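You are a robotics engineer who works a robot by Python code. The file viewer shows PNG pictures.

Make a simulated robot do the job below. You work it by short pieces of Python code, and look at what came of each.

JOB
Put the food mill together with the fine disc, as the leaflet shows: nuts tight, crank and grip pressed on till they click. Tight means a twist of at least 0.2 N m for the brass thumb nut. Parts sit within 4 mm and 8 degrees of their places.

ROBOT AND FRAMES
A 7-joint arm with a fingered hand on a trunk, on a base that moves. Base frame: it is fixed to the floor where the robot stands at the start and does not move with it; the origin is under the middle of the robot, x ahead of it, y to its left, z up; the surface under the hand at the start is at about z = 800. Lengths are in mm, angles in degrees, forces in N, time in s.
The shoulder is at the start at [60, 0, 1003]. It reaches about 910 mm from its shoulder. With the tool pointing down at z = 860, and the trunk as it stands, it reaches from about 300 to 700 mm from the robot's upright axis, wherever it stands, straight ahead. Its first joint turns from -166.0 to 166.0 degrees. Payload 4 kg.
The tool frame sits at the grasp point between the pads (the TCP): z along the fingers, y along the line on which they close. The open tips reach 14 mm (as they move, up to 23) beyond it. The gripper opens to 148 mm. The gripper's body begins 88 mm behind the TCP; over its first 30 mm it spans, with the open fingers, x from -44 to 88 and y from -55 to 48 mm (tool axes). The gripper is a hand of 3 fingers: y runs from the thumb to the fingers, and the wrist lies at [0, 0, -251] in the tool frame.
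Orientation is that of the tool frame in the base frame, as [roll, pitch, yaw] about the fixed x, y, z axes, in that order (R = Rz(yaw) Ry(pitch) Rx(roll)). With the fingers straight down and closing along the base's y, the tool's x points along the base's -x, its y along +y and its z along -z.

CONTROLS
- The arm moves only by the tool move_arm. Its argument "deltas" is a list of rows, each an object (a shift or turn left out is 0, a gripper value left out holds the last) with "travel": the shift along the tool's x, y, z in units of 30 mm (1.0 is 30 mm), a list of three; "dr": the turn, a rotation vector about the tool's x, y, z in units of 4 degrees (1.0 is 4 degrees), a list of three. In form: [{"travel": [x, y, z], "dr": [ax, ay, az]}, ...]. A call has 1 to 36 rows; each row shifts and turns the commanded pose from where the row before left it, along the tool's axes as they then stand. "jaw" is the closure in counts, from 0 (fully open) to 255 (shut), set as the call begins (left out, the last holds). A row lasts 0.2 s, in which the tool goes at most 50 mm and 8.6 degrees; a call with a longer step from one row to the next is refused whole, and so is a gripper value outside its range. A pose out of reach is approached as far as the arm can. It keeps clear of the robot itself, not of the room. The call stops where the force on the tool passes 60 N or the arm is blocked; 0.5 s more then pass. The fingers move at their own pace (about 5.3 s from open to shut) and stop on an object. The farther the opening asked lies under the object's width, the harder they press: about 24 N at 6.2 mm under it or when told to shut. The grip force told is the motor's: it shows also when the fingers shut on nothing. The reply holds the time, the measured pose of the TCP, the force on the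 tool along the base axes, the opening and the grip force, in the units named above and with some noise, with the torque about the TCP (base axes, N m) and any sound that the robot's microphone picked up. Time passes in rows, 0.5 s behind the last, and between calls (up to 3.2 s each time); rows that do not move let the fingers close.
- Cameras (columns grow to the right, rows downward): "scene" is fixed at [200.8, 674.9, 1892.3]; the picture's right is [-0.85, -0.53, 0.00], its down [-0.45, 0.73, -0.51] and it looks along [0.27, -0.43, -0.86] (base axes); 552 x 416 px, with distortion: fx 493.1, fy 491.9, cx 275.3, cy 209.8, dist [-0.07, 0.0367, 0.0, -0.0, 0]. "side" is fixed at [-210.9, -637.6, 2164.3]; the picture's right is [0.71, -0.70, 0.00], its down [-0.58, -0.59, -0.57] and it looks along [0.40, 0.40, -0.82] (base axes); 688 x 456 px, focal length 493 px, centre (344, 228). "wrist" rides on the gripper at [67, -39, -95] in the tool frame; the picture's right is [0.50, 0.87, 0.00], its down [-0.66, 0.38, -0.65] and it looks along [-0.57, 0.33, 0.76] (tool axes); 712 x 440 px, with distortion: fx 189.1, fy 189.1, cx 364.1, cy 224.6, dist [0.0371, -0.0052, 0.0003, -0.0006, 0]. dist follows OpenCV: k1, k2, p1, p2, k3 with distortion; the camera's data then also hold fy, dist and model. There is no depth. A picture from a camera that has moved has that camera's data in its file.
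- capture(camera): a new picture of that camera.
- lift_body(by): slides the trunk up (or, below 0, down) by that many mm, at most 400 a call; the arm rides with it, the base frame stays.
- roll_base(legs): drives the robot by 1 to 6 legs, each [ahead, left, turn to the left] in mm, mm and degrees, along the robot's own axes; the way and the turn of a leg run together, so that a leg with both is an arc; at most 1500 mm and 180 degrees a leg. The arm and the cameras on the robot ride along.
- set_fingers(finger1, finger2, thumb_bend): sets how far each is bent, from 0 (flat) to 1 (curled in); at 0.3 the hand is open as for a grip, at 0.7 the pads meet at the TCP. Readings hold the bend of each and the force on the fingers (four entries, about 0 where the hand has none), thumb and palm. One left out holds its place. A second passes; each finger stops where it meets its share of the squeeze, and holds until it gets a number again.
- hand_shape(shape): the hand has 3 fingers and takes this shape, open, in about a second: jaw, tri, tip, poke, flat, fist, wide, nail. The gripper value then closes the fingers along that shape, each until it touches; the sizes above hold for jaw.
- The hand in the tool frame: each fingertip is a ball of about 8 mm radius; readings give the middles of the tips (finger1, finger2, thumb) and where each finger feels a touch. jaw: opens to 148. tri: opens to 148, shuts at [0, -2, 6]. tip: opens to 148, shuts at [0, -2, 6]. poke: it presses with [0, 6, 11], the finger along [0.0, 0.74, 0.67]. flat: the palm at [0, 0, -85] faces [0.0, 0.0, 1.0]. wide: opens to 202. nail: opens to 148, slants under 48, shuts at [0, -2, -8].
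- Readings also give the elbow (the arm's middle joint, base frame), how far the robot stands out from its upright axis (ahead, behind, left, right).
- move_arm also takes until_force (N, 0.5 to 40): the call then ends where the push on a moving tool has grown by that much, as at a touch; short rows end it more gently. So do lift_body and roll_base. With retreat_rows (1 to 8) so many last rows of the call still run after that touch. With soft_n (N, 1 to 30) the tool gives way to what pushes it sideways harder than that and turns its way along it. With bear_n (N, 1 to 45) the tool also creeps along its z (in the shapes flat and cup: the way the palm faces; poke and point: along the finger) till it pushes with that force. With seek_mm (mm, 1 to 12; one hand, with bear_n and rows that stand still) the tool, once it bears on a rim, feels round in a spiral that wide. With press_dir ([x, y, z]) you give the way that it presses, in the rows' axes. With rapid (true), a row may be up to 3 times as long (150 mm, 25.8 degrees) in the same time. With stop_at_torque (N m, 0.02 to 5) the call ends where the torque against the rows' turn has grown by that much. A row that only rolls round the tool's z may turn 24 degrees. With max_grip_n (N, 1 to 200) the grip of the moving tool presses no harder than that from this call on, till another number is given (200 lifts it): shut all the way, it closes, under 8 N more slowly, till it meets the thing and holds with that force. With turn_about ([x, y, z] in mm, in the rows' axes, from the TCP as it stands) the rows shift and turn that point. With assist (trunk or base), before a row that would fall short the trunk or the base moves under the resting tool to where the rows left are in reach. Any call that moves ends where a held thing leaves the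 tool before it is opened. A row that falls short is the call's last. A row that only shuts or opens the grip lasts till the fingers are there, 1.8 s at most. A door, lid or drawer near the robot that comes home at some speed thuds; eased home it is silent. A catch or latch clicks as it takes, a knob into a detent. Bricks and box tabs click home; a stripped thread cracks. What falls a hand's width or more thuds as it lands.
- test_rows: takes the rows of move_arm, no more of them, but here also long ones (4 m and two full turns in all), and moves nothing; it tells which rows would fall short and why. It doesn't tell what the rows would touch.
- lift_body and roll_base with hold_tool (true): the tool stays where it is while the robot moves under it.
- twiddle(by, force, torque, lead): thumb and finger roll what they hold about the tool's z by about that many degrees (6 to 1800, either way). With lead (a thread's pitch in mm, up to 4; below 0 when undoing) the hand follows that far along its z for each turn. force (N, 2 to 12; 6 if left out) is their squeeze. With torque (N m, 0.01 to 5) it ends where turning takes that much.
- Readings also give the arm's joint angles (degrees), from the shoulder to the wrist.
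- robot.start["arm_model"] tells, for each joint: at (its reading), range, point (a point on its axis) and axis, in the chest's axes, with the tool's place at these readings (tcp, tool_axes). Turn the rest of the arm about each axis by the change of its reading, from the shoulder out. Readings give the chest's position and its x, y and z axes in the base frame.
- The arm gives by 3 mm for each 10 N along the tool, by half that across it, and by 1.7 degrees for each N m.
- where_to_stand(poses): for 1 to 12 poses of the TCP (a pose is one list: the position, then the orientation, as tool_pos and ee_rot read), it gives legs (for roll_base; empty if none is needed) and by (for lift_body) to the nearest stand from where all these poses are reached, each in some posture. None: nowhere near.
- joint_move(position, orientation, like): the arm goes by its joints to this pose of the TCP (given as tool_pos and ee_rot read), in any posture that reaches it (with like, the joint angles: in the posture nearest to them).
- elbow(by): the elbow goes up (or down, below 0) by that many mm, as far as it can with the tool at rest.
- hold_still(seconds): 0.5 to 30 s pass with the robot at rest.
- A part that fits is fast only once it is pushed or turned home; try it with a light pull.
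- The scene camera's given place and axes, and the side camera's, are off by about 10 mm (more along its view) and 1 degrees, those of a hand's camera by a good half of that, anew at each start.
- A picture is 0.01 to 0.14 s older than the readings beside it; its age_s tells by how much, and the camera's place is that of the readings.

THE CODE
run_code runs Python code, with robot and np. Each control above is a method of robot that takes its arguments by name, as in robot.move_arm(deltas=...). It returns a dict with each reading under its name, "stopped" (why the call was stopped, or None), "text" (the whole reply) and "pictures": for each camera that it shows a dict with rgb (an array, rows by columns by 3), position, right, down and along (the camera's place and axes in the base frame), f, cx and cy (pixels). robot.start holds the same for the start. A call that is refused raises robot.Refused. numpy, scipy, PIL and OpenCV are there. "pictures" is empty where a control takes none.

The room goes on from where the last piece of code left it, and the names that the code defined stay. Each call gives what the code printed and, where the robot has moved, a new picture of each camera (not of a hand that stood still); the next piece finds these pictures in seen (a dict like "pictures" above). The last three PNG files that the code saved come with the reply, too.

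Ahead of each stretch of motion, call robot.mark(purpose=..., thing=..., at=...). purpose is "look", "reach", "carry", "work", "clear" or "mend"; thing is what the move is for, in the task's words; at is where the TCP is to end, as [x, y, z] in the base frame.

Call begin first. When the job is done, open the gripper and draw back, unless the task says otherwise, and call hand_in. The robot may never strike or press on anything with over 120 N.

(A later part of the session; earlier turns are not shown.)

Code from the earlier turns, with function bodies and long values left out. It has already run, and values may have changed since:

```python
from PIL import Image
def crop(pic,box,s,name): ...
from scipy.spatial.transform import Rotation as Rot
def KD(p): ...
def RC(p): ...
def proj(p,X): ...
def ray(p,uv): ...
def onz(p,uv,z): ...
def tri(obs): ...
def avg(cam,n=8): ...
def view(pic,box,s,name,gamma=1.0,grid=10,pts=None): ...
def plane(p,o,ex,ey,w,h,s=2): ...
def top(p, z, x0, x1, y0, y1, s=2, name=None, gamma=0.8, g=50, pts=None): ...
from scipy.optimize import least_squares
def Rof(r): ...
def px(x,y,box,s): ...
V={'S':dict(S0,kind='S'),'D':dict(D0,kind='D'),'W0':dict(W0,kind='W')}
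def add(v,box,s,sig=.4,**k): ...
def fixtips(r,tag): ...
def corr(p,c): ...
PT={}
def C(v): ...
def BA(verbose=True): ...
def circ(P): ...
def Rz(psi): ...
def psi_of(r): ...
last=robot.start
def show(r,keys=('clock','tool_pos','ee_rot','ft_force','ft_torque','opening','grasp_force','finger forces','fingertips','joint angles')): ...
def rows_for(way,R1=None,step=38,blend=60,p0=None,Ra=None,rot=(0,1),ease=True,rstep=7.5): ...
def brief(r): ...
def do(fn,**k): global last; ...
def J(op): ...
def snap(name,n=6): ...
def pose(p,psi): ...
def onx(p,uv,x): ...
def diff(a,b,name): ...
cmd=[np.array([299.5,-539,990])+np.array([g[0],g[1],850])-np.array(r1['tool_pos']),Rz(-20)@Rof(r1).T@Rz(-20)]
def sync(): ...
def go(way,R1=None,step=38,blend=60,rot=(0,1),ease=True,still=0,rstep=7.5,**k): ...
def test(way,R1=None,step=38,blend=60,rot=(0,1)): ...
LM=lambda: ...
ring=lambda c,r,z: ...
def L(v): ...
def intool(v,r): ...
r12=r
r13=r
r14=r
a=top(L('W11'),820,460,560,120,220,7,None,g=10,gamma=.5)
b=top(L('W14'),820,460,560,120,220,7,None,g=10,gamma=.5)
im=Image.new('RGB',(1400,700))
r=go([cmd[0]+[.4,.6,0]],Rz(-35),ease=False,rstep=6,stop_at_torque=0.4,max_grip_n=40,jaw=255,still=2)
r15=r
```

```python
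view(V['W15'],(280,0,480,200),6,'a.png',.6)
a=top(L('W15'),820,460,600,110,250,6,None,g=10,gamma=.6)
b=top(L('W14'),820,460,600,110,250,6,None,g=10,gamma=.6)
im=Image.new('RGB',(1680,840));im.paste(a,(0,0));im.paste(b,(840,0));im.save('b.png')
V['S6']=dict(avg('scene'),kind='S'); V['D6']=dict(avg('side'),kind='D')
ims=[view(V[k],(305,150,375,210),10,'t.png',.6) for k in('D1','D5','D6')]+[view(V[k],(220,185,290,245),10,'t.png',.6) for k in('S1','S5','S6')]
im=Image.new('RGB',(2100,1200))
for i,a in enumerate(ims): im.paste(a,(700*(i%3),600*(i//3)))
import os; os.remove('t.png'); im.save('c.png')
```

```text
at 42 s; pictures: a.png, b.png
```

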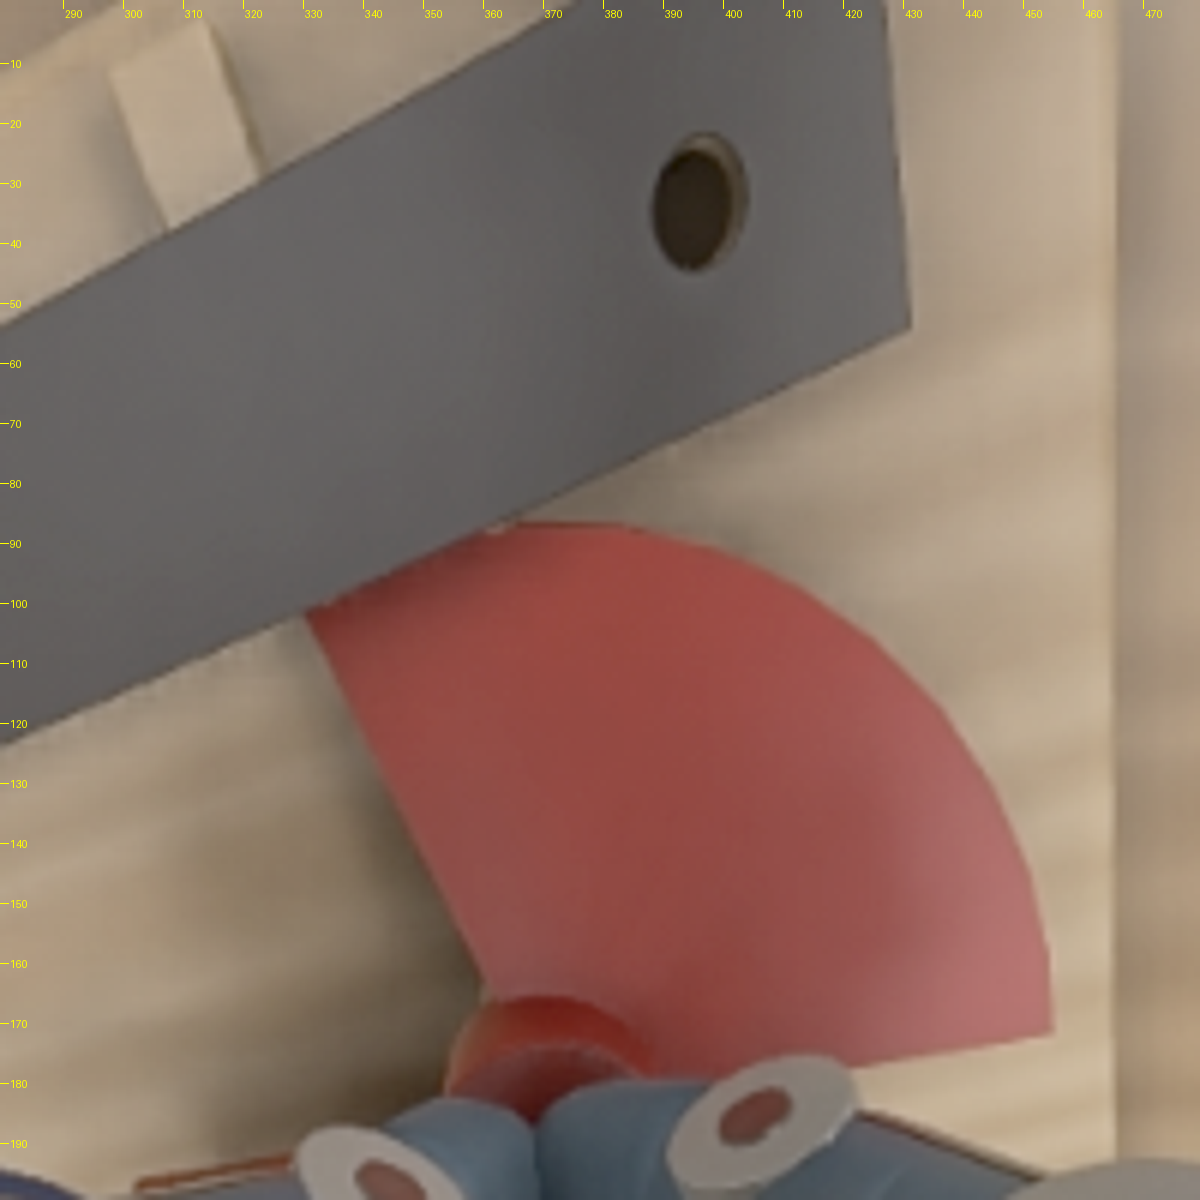

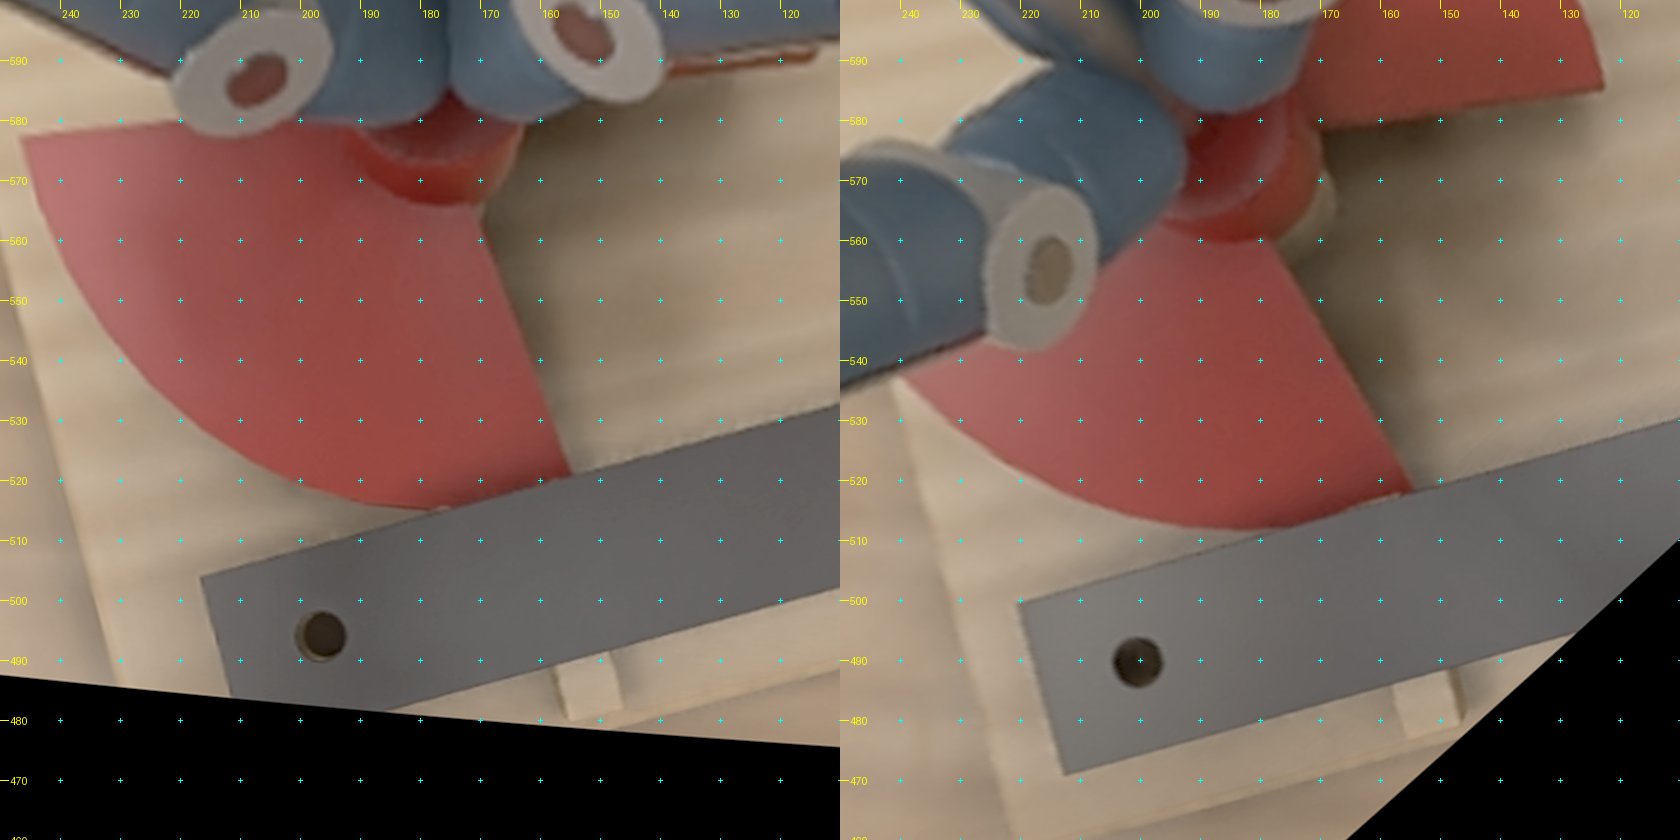

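View /workdir/runs/start0/c.png

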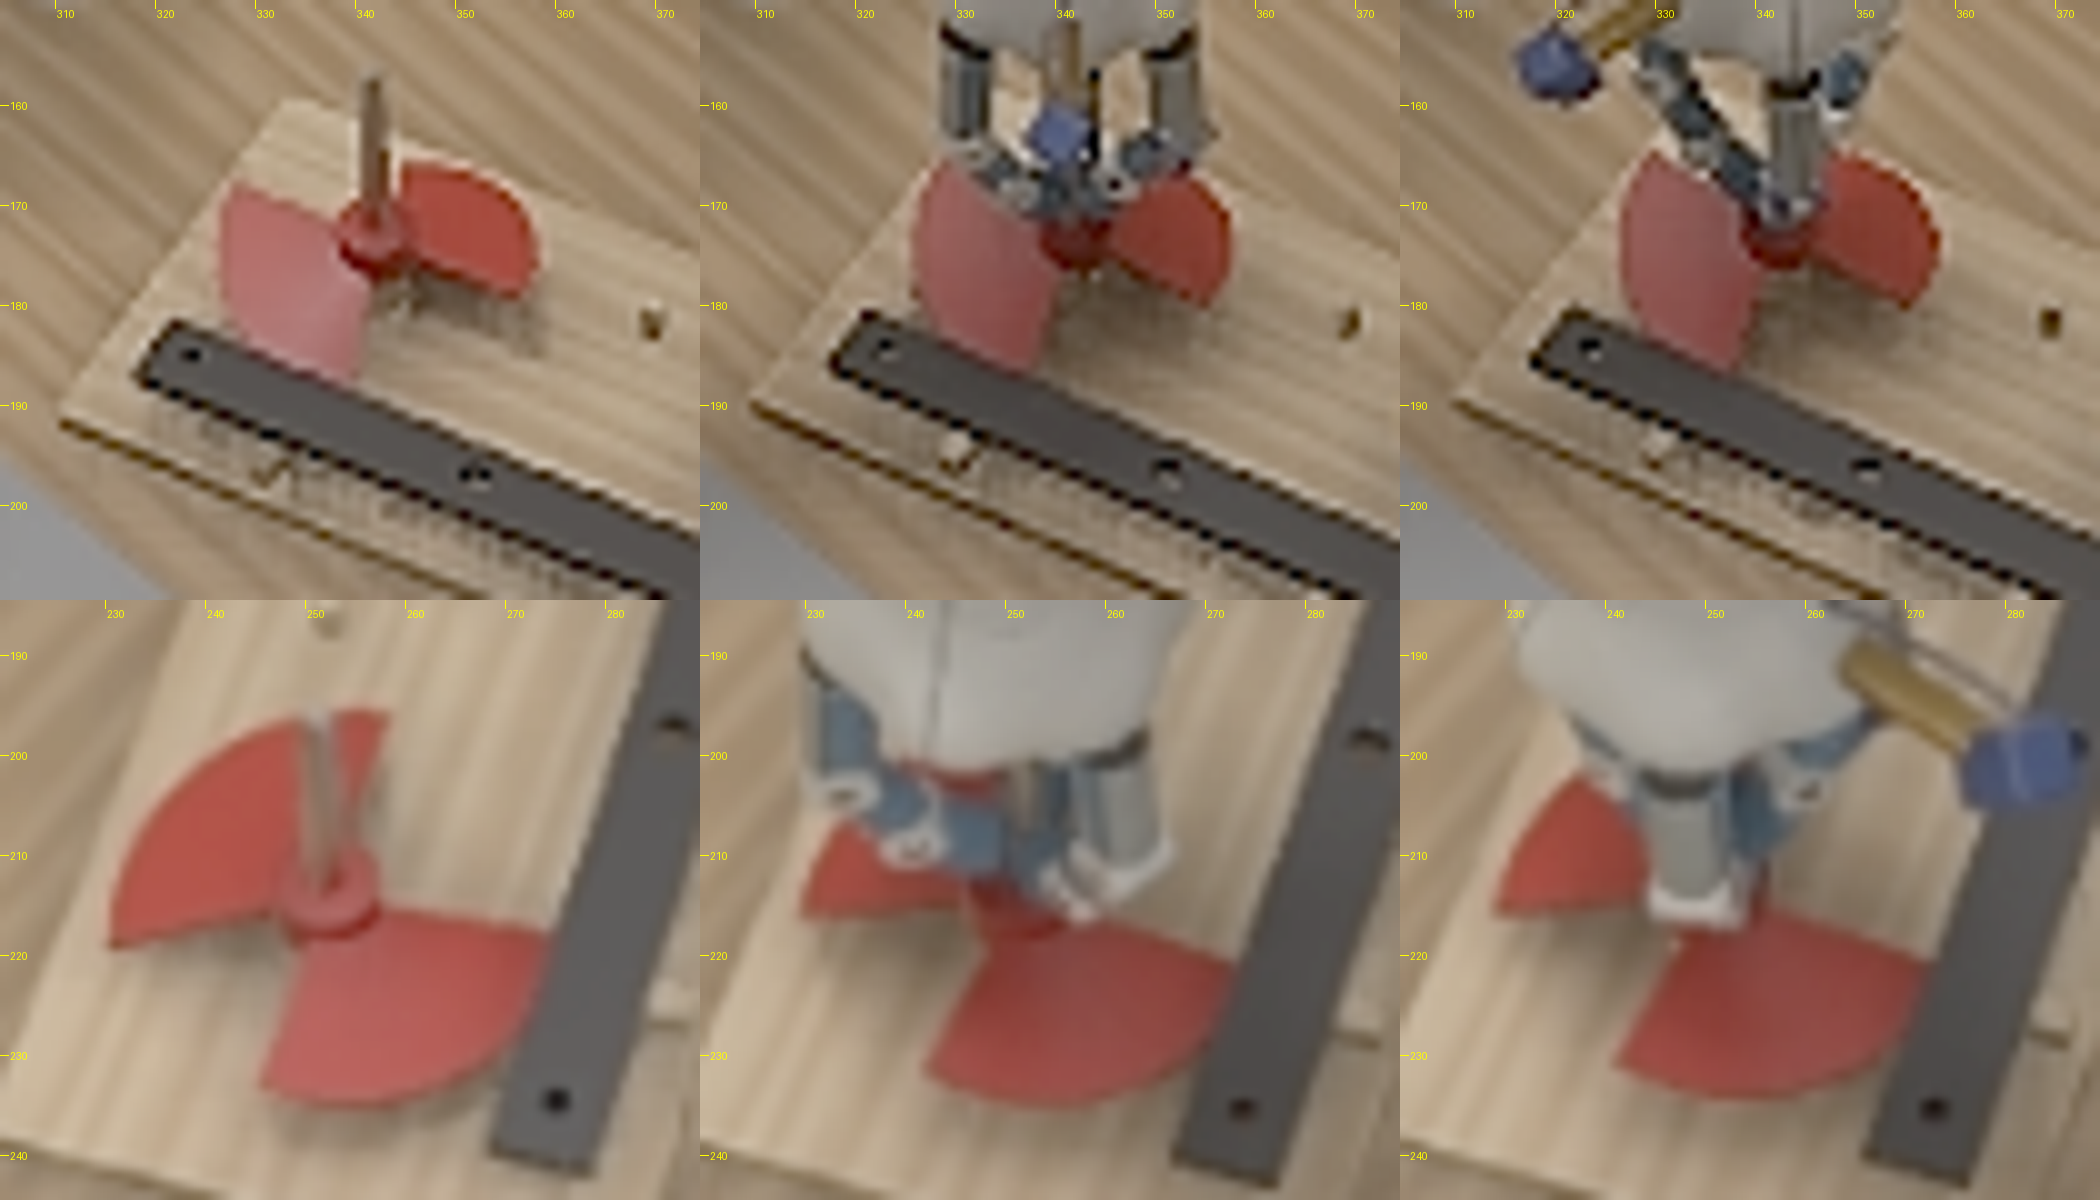

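```python
def pol(r,a,z): return [r*np.cos(np.radians(a)),r*np.sin(np.radians(a)),z]
RM={'k1':pol(57.5,0,-6),'k2':pol(57.5,108,-29.5),'k3':pol(57.5,180,-6),'k4':pol(57.5,288,-29.5),'top':[0,0,80],'rh':[0,0,0]}
def fitrot(obs,grip=None,x0=(570,179,844,0,0,-80)):
    def T(x): return (Rot.from_rotvec(np.radians([x[3],x[4],0]))*Rot.from_euler('z',x[5],degrees=True)).as_matrix()
    def f(x):
        R=T(x); r=[(proj(p,x[:3]+R@RM[n])[0]-uv)/.5 for p,n,uv in obs]
        if grip is not None:
            v=grip-x[:3]; r.append((v-R[:,2]*(v@R[:,2]))[:2]/.5)
        return np.concatenate(r)
    s=least_squares(f,np.array(x0,float)); R=T(s.x)
    print('hub',s.x[:3],'axis',R[:,2]*57.3,'yaw %.1f'%s.x[5],'cost %.1f'%s.cost,'k4',s.x[:3]+R@RM['k4'],'pin',s.x[:3]+R@[0,0,-32]); return s.x,R
def gc(r):
    t=np.array(r['touch'],float);c,_,_=circ(t); return np.array(r['tool_pos'])+Rof(r)@[c[0],c[1],t[:,2].mean()]
w=L('W11');b=(240,90);fitrot([(w,n,np.array(px(*xy,b,4.5))) for n,xy in dict(top=(611,885),k1=(324,86),k2=(433,560),k3=(757,627),k4=(810,40)).items()])
w=L('W12');fitrot([(w,n,np.array(px(*xy,b,4.5))) for n,xy in dict(top=(630,897),k1=(329,89),k3=(759,626),k4=(813,43)).items()],gc(r12))
w=L('W13');b=(240,50);fitrot([(w,n,np.array(px(*xy,b,4.5))) for n,xy in dict(top=(601,1040),k1=(273,394),k2=(528,790),k4=(710,185)).items()],gc(r13))
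w=L('W14');b=(280,60);fitrot([(w,n,np.array(px(*xy,b,5.5))) for n,xy in dict(top=(520,1240),k1=(108,422),k2=(418,902),k4=(652,163)).items()],gc(r14))
w=L('W15');b=(280,0);fitrot([(w,n,np.array(px(*xy,b,6))) for n,xy in dict(k1=(134,1182),k3=(1056,1034)).items()]+[(w,'top',np.array(px(807,645,(0,0),2.2)))],gc(r15))
for v,xy,b,s_ in (('W11',(1076,299),(240,90),4.5),('W14',(1086,262),(280,60),5.5),('W15',(700,201),(280,0),6)): print(v,'h3',onz(L(v),px(*xy,b,s_),828.7))
print('h2',onz(w,px(495,261,(0,0),2.2),828.7),'h1',onz(w,px(236,381,(0,0),2.2),828.7))
view(V['W15'],(315,65,395,125),16,'a.png',.45)
view(V['W14'],(380,70,460,130),16,'b.png',.45)
view(V['W11'],(400,90,480,170),14,'c.png',.45)
```

```text
hub [568.28 177.37 844.4 ] axis [-0.14 -0.45 57.3 ] yaw -73.0 cost 3.7 k4 [521.22 144.66 814.53] pin [568.35 177.63 812.41]
hub [567.99 178.   844.01] axis [-0.52  0.78 57.29] yaw -73.4 cost 5.5 k4 [520.92 144.95 814.53] pin [568.28 177.56 812.02]
hub [569.01 181.87 876.93] axis [-1.59 -4.49 57.1 ] yaw -80.1 cost 2.6 k4 [519.06 157.41 844.01] pin [569.89 184.37 845.04]
hub [569.04 180.06 846.73] axis [-0.47 -2.1  57.26] yaw -81.3 cost 5.4 k4 [517.91 155.34 815.89] pin [569.31 181.23 814.76]
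hub [572.48 178.89 846.53] axis [ 0.64 -3.39 57.2 ] yaw -82.7 cost 7.9 k4 [520.18 156.06 816.21] pin [572.13 180.78 814.59]
W11 h3 [490.46 190.69 828.7 ]
W14 h3 [491.55 196.17 828.7 ]
W15 h3 [494.18 195.61 828.7 ]
h2 [523.63  86.99 828.7 ] h1 [553.24 -21.25 828.7 ]
at 42 s; pictures: a.png, b.png, c.png
```

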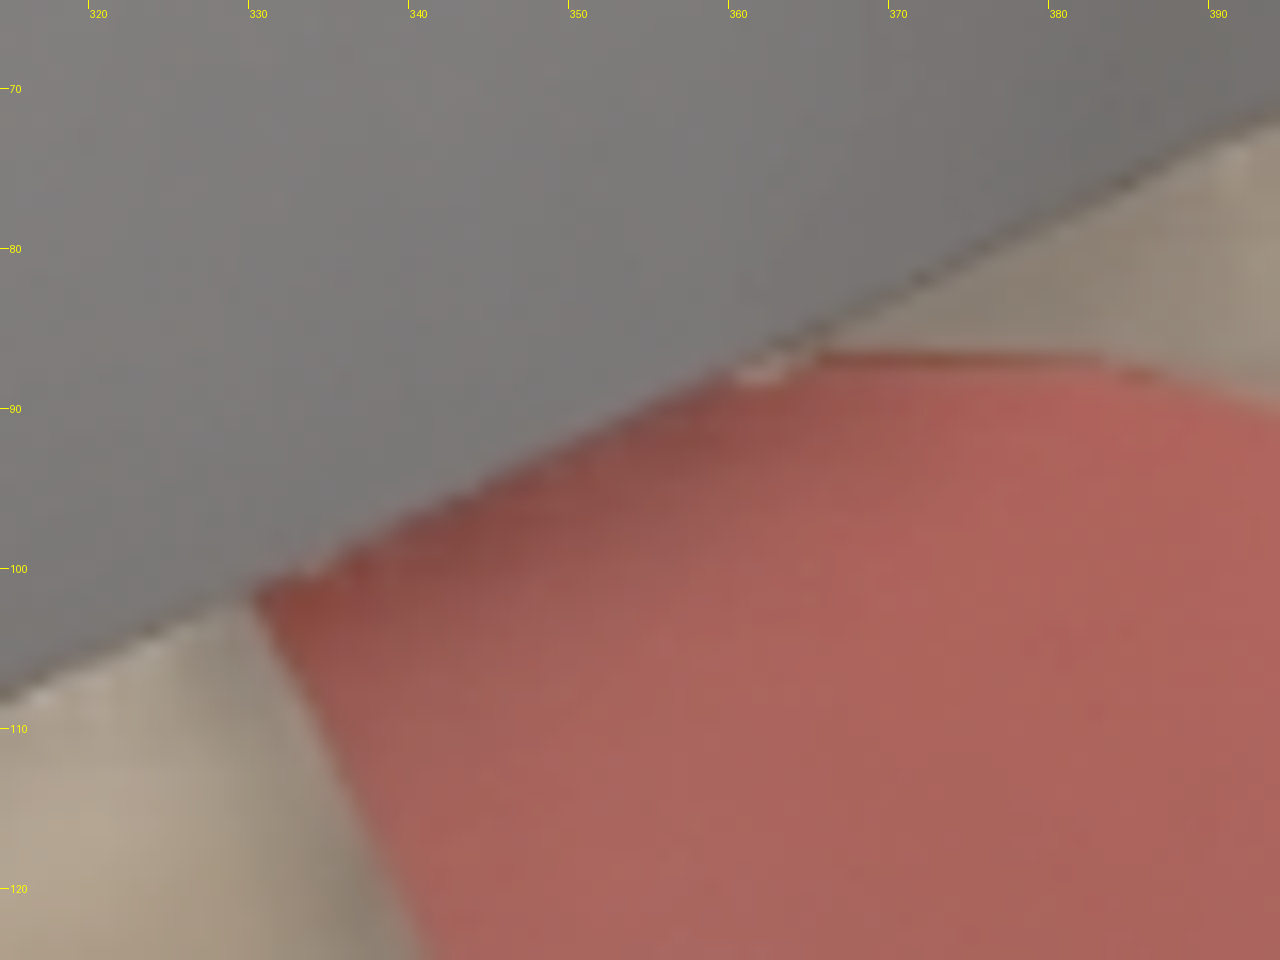

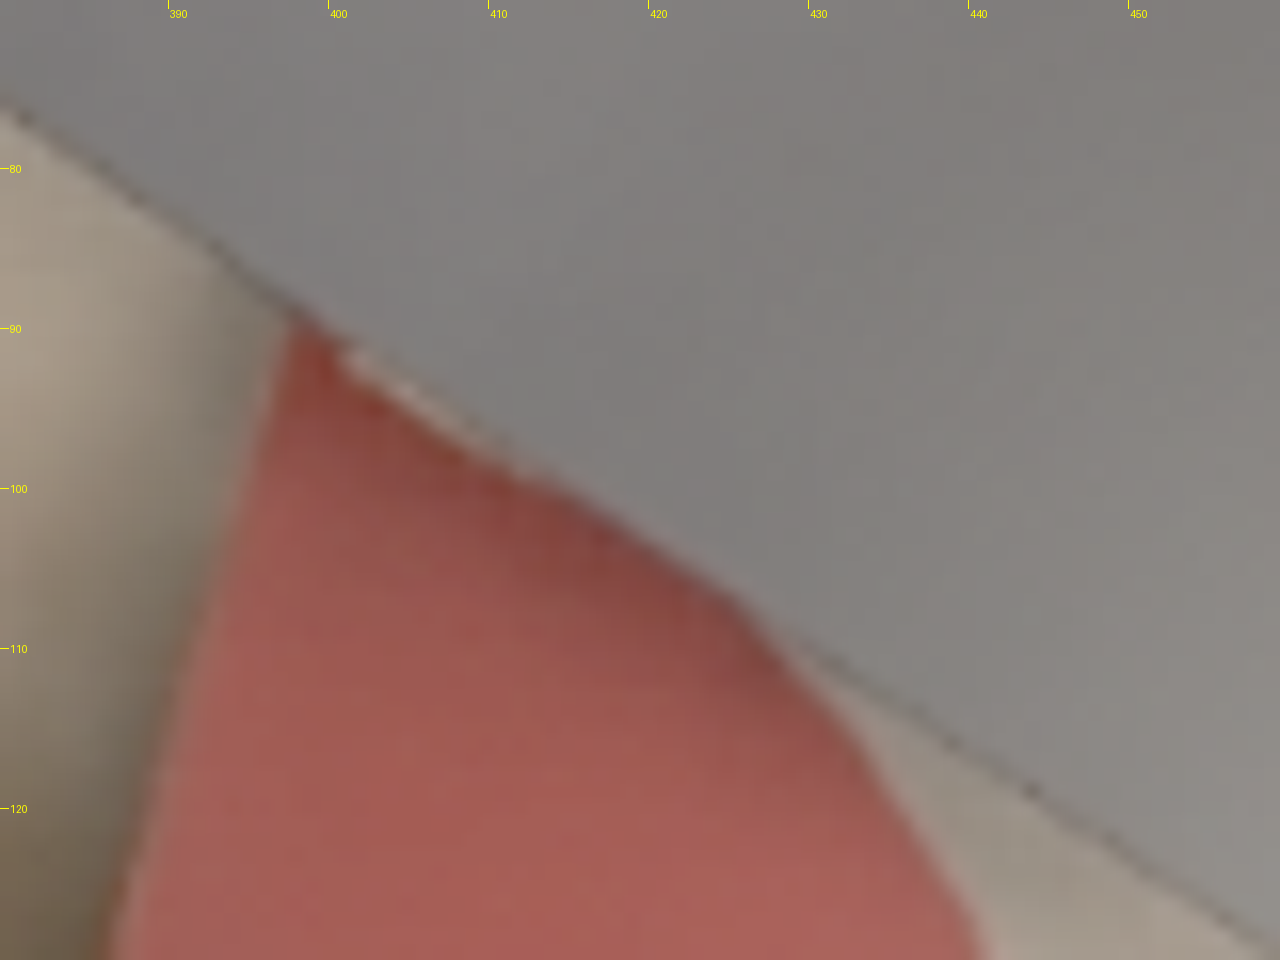

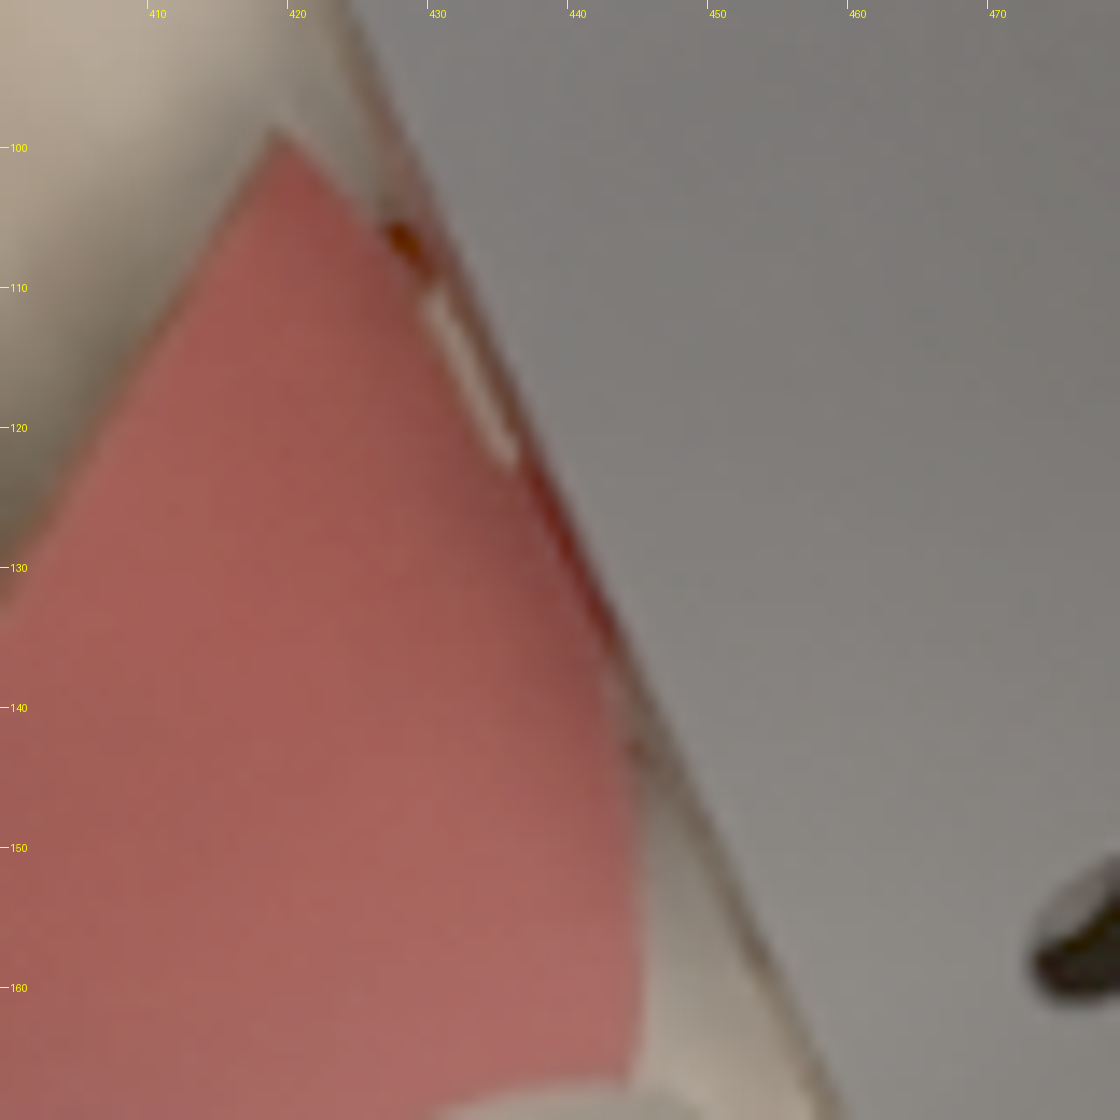

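```python
robot.mark(purpose='mend',thing='blade with shaft',at=[571,180,875])
r=do(robot.move_arm,deltas=[{}]*4,jaw=J(24))
snap('W16'); r16=r
view(V['W16'],(260,0,480,310),4,'a.png',.7)
```

```text
t 43.6 pos [569.4, 178.8, 873.6] rot [-179.7, -0.1, 145.2] F [-1.2, 0.2, 0.9] T [-0.01, 0.0, 0.01] open 25.8 g 0.1 ff [0.1, 0.1, 0.1, 0.0, 1.2, 0.0] stop None
    mean force: [-0.57, 0.96, 0.04] | fingertips: [[17.0, 9.8, 6.1], [-17.4, 10.7, 5.8], [0.1, -22.5, 5.6]] | touch: [-, -, [-7.1, -21.3, 5.0]] | joint angles: [-14.0, 50.2, -29.6, 91.3, 30.9, 47.0, -83.1] | joints allow a turn about the tool's z of: [280.0, -150.0]
at 44 s; pictures: scene, wrist, side, a.png
```

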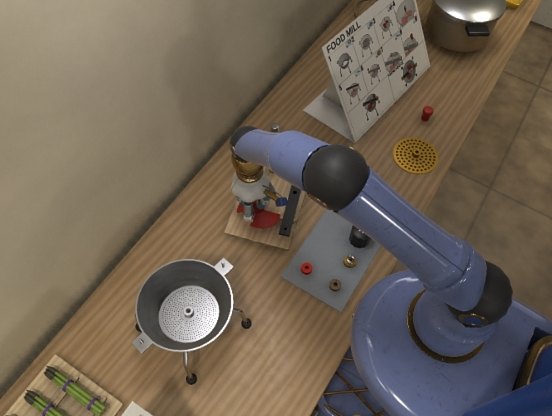

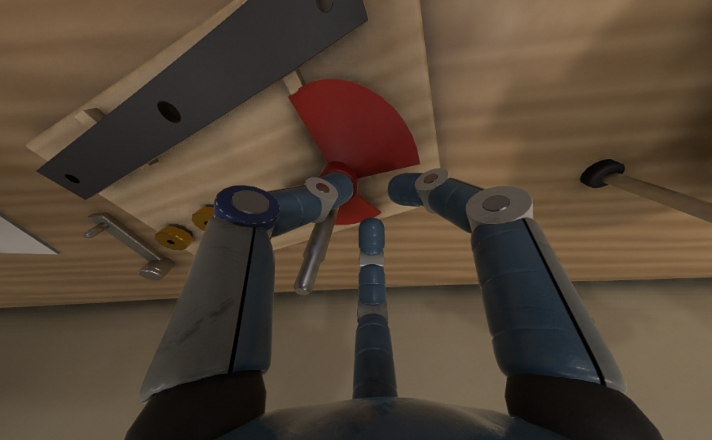

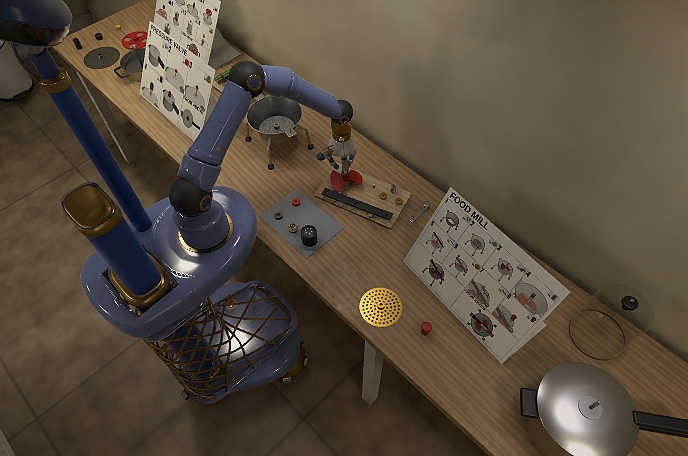

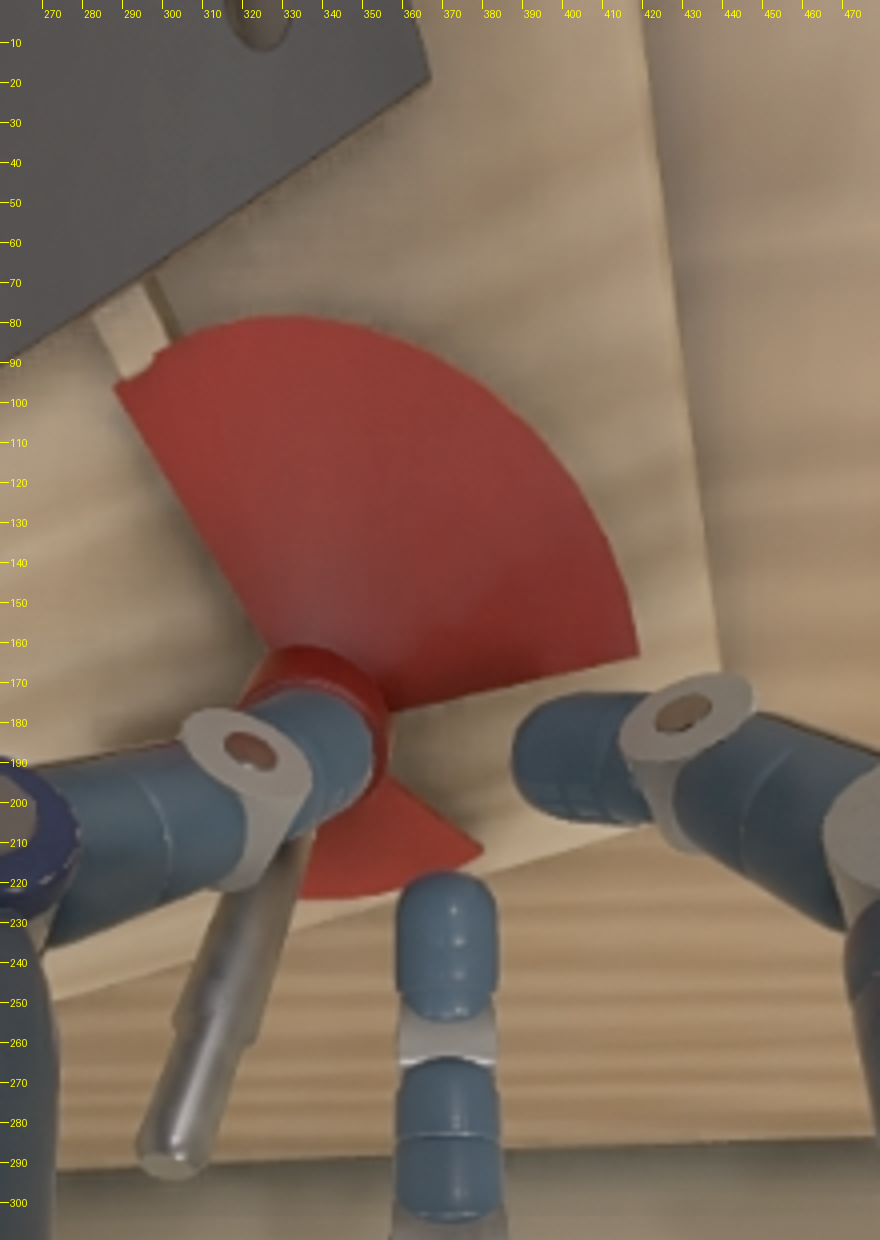

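```python
V['S7']=dict(avg('scene'),kind='S'); V['D7']=dict(avg('side'),kind='D')
view(V['S7'],(200,115,330,270),8,'b.png',.8,pts=proj(C('S'),LM()))
view(V['D7'],(295,145,435,240),10,'c.png',.8,pts=proj(C('D'),LM()))
view(V['W16'],(0,0,480,310),3.2,'a.png',.7,20)
w=L('W16');b=(260,0);fitrot([(w,n,np.array(px(*xy,b,4))) for n,xy in dict(top=(173,1166),k2=(485,850),k3=(640,657),k4=(113,386)).items()],x0=(575,155,844,0,0,-80))
```

```text
hub [567.73 154.81 844.93] axis [ 2.89 -4.67 57.04] yaw -78.6 cost 4.9 k4 [516.15 128.97 815.8 ] pin [566.12 157.41 813.08]
at 44 s; pictures: b.png, c.png, a.png
```

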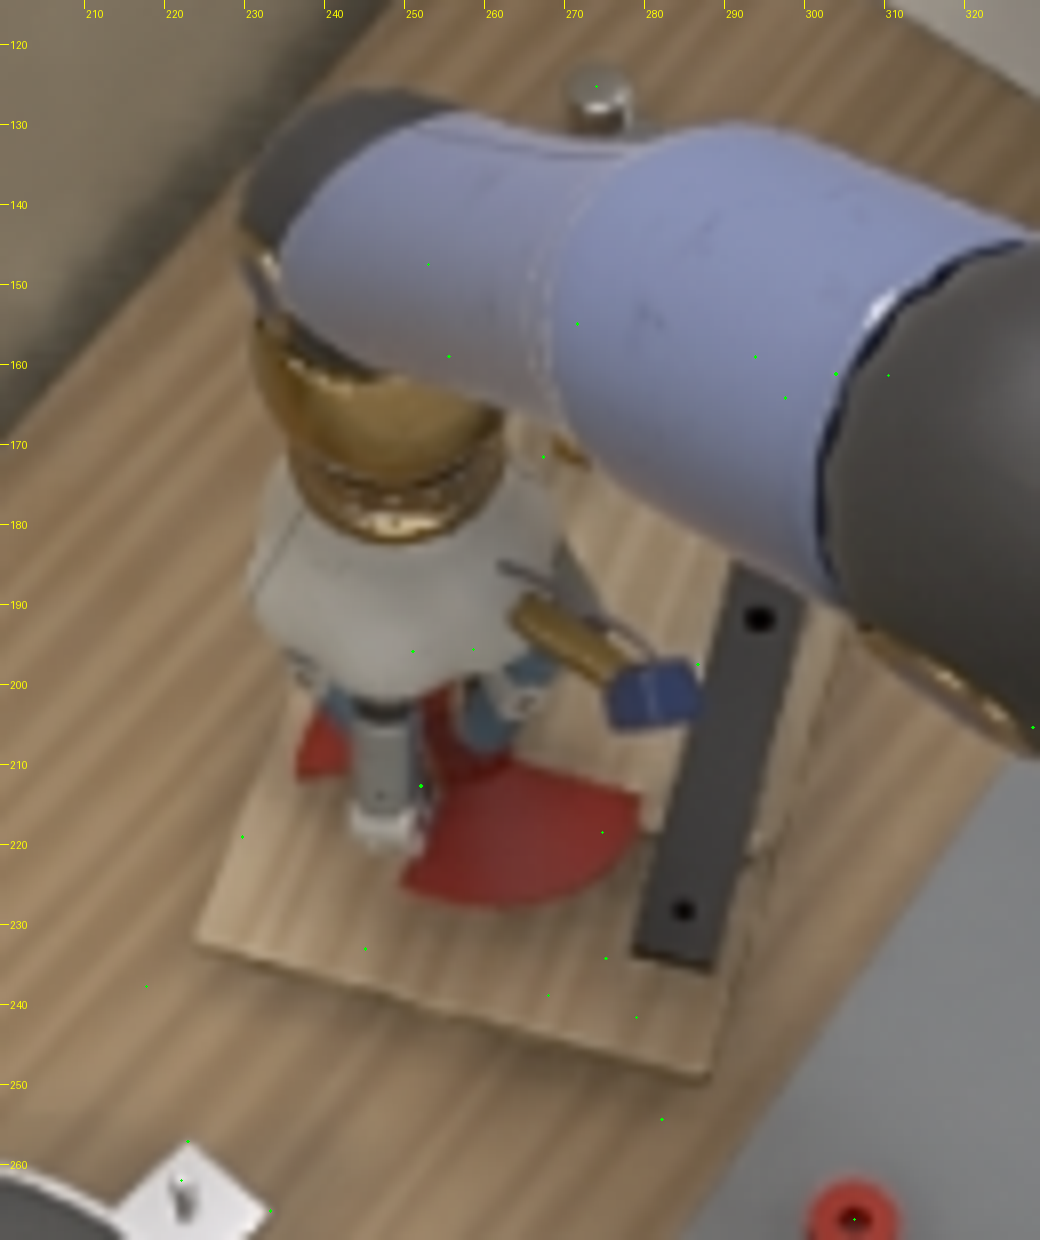

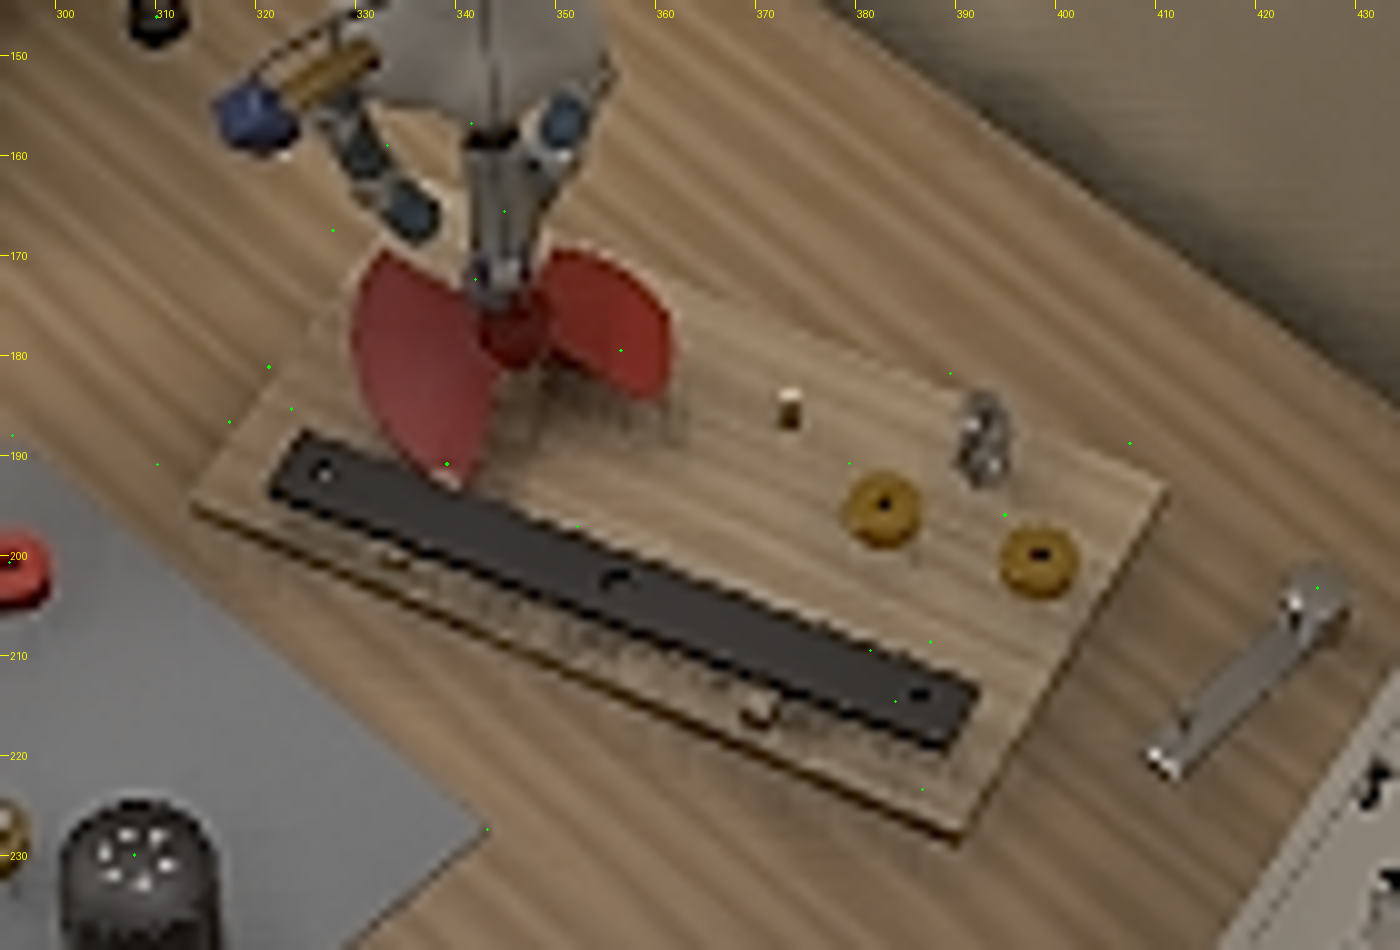

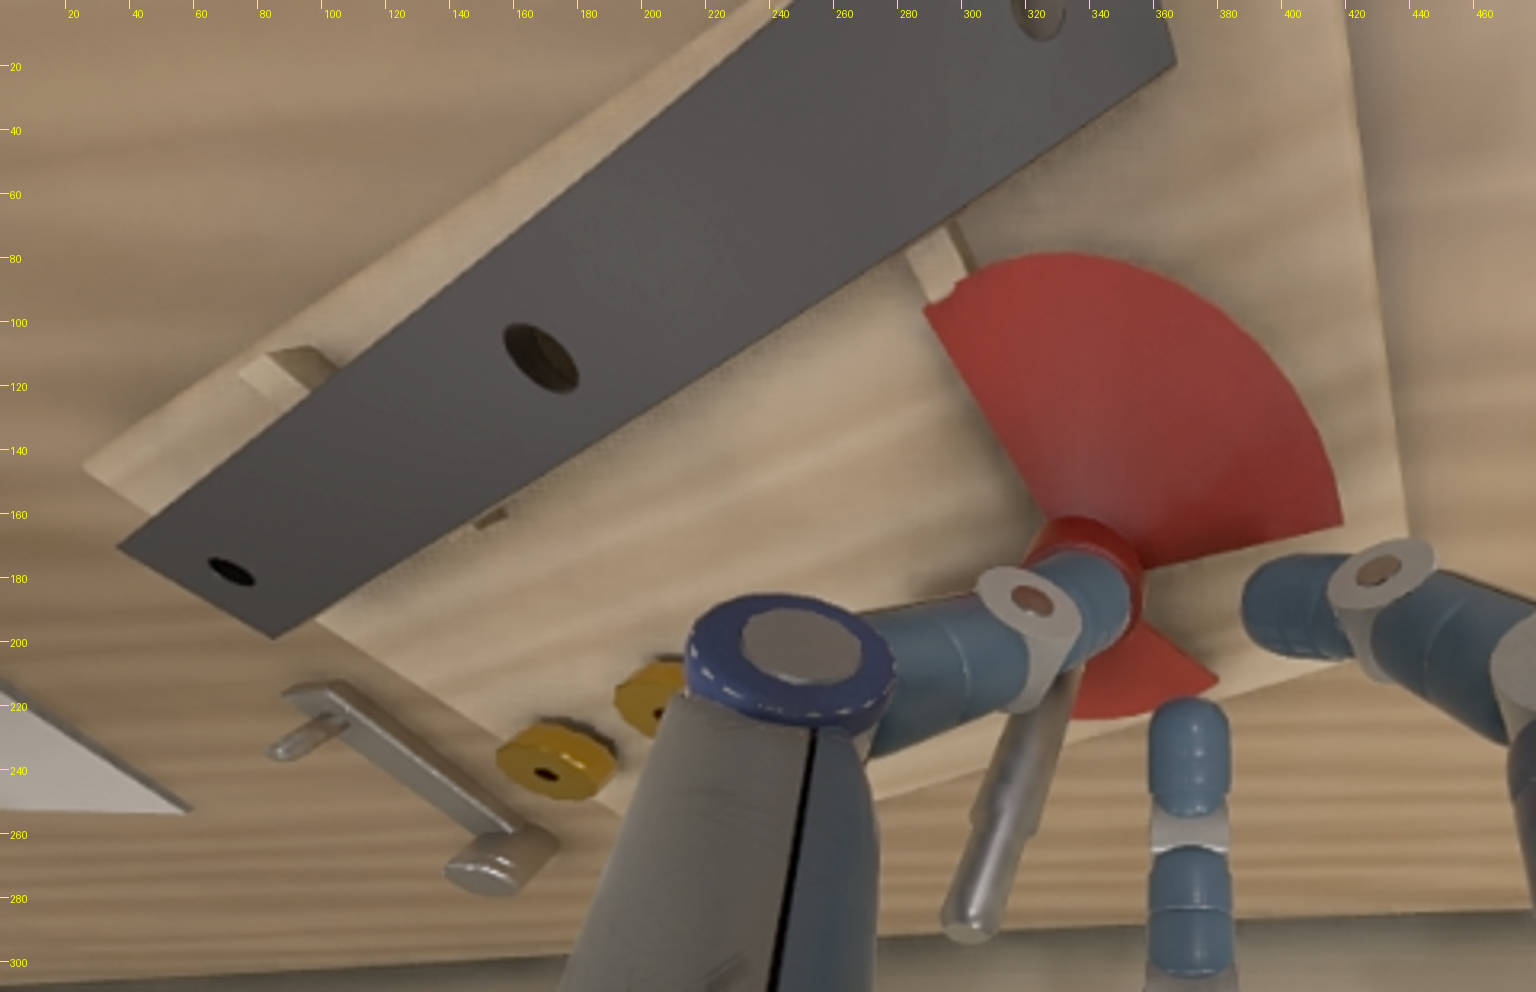

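```python
d=C('D');b=(295,145)
for n,xy,z in (('bA',(960,840),807.7),('bB',(190,505),807.7),('bD',(1169,487),807.7)): print(n,onz(d,px(*xy,b,10),z),PT[n])
R=Rof(last); off=np.array(last['tool_pos'])-cmd[0]; print(off)
robot.mark(purpose='mend',thing='blade with shaft',at=[566.5,156.5,876])
p=cmd[0].copy()
r=go([p+R@[3.5,-3,0],p+R@[3.5,-11,0],np.array([566.8,156.3,876])-off],step=5,blend=4,ease=False,jaw=J(32))
snap('W17'); r17=r
view(V['W17'],(260,30,500,310),4.5,'a.png',.7)
```

```text
bA [531.25 -87.63 807.7 ] [537.66 -64.9  807.61]
bB [447.44 197.81 807.7 ] [451.61 219.21 807.61]
bD [692.75 -39.71 807.7 ] [697.99 -17.24 807.6 ]
[-0.2  0.6  1.1]
t 45.3 pos [567.4, 156.7, 875.9] rot [-179.7, 0.1, 145.2] F [-0.4, 0.1, 0.4] T [-0.02, 0.0, 0.01] open 33.6 g 0.1 ff [0.1, 0.0, 0.0, 0.0, 0.0, 0.0] stop None
    fingertips: [[19.7, 11.8, 6.5], [-20.7, 12.0, 6.5], [-0.7, -23.6, 5.0]] | joint angles: [-11.3, 49.8, -29.4, 91.3, 30.4, 47.1, -85.3] | joints allow a turn about the tool's z of: [280.0, -150.0]
at 45 s; pictures: scene, wrist, side, a.png
```

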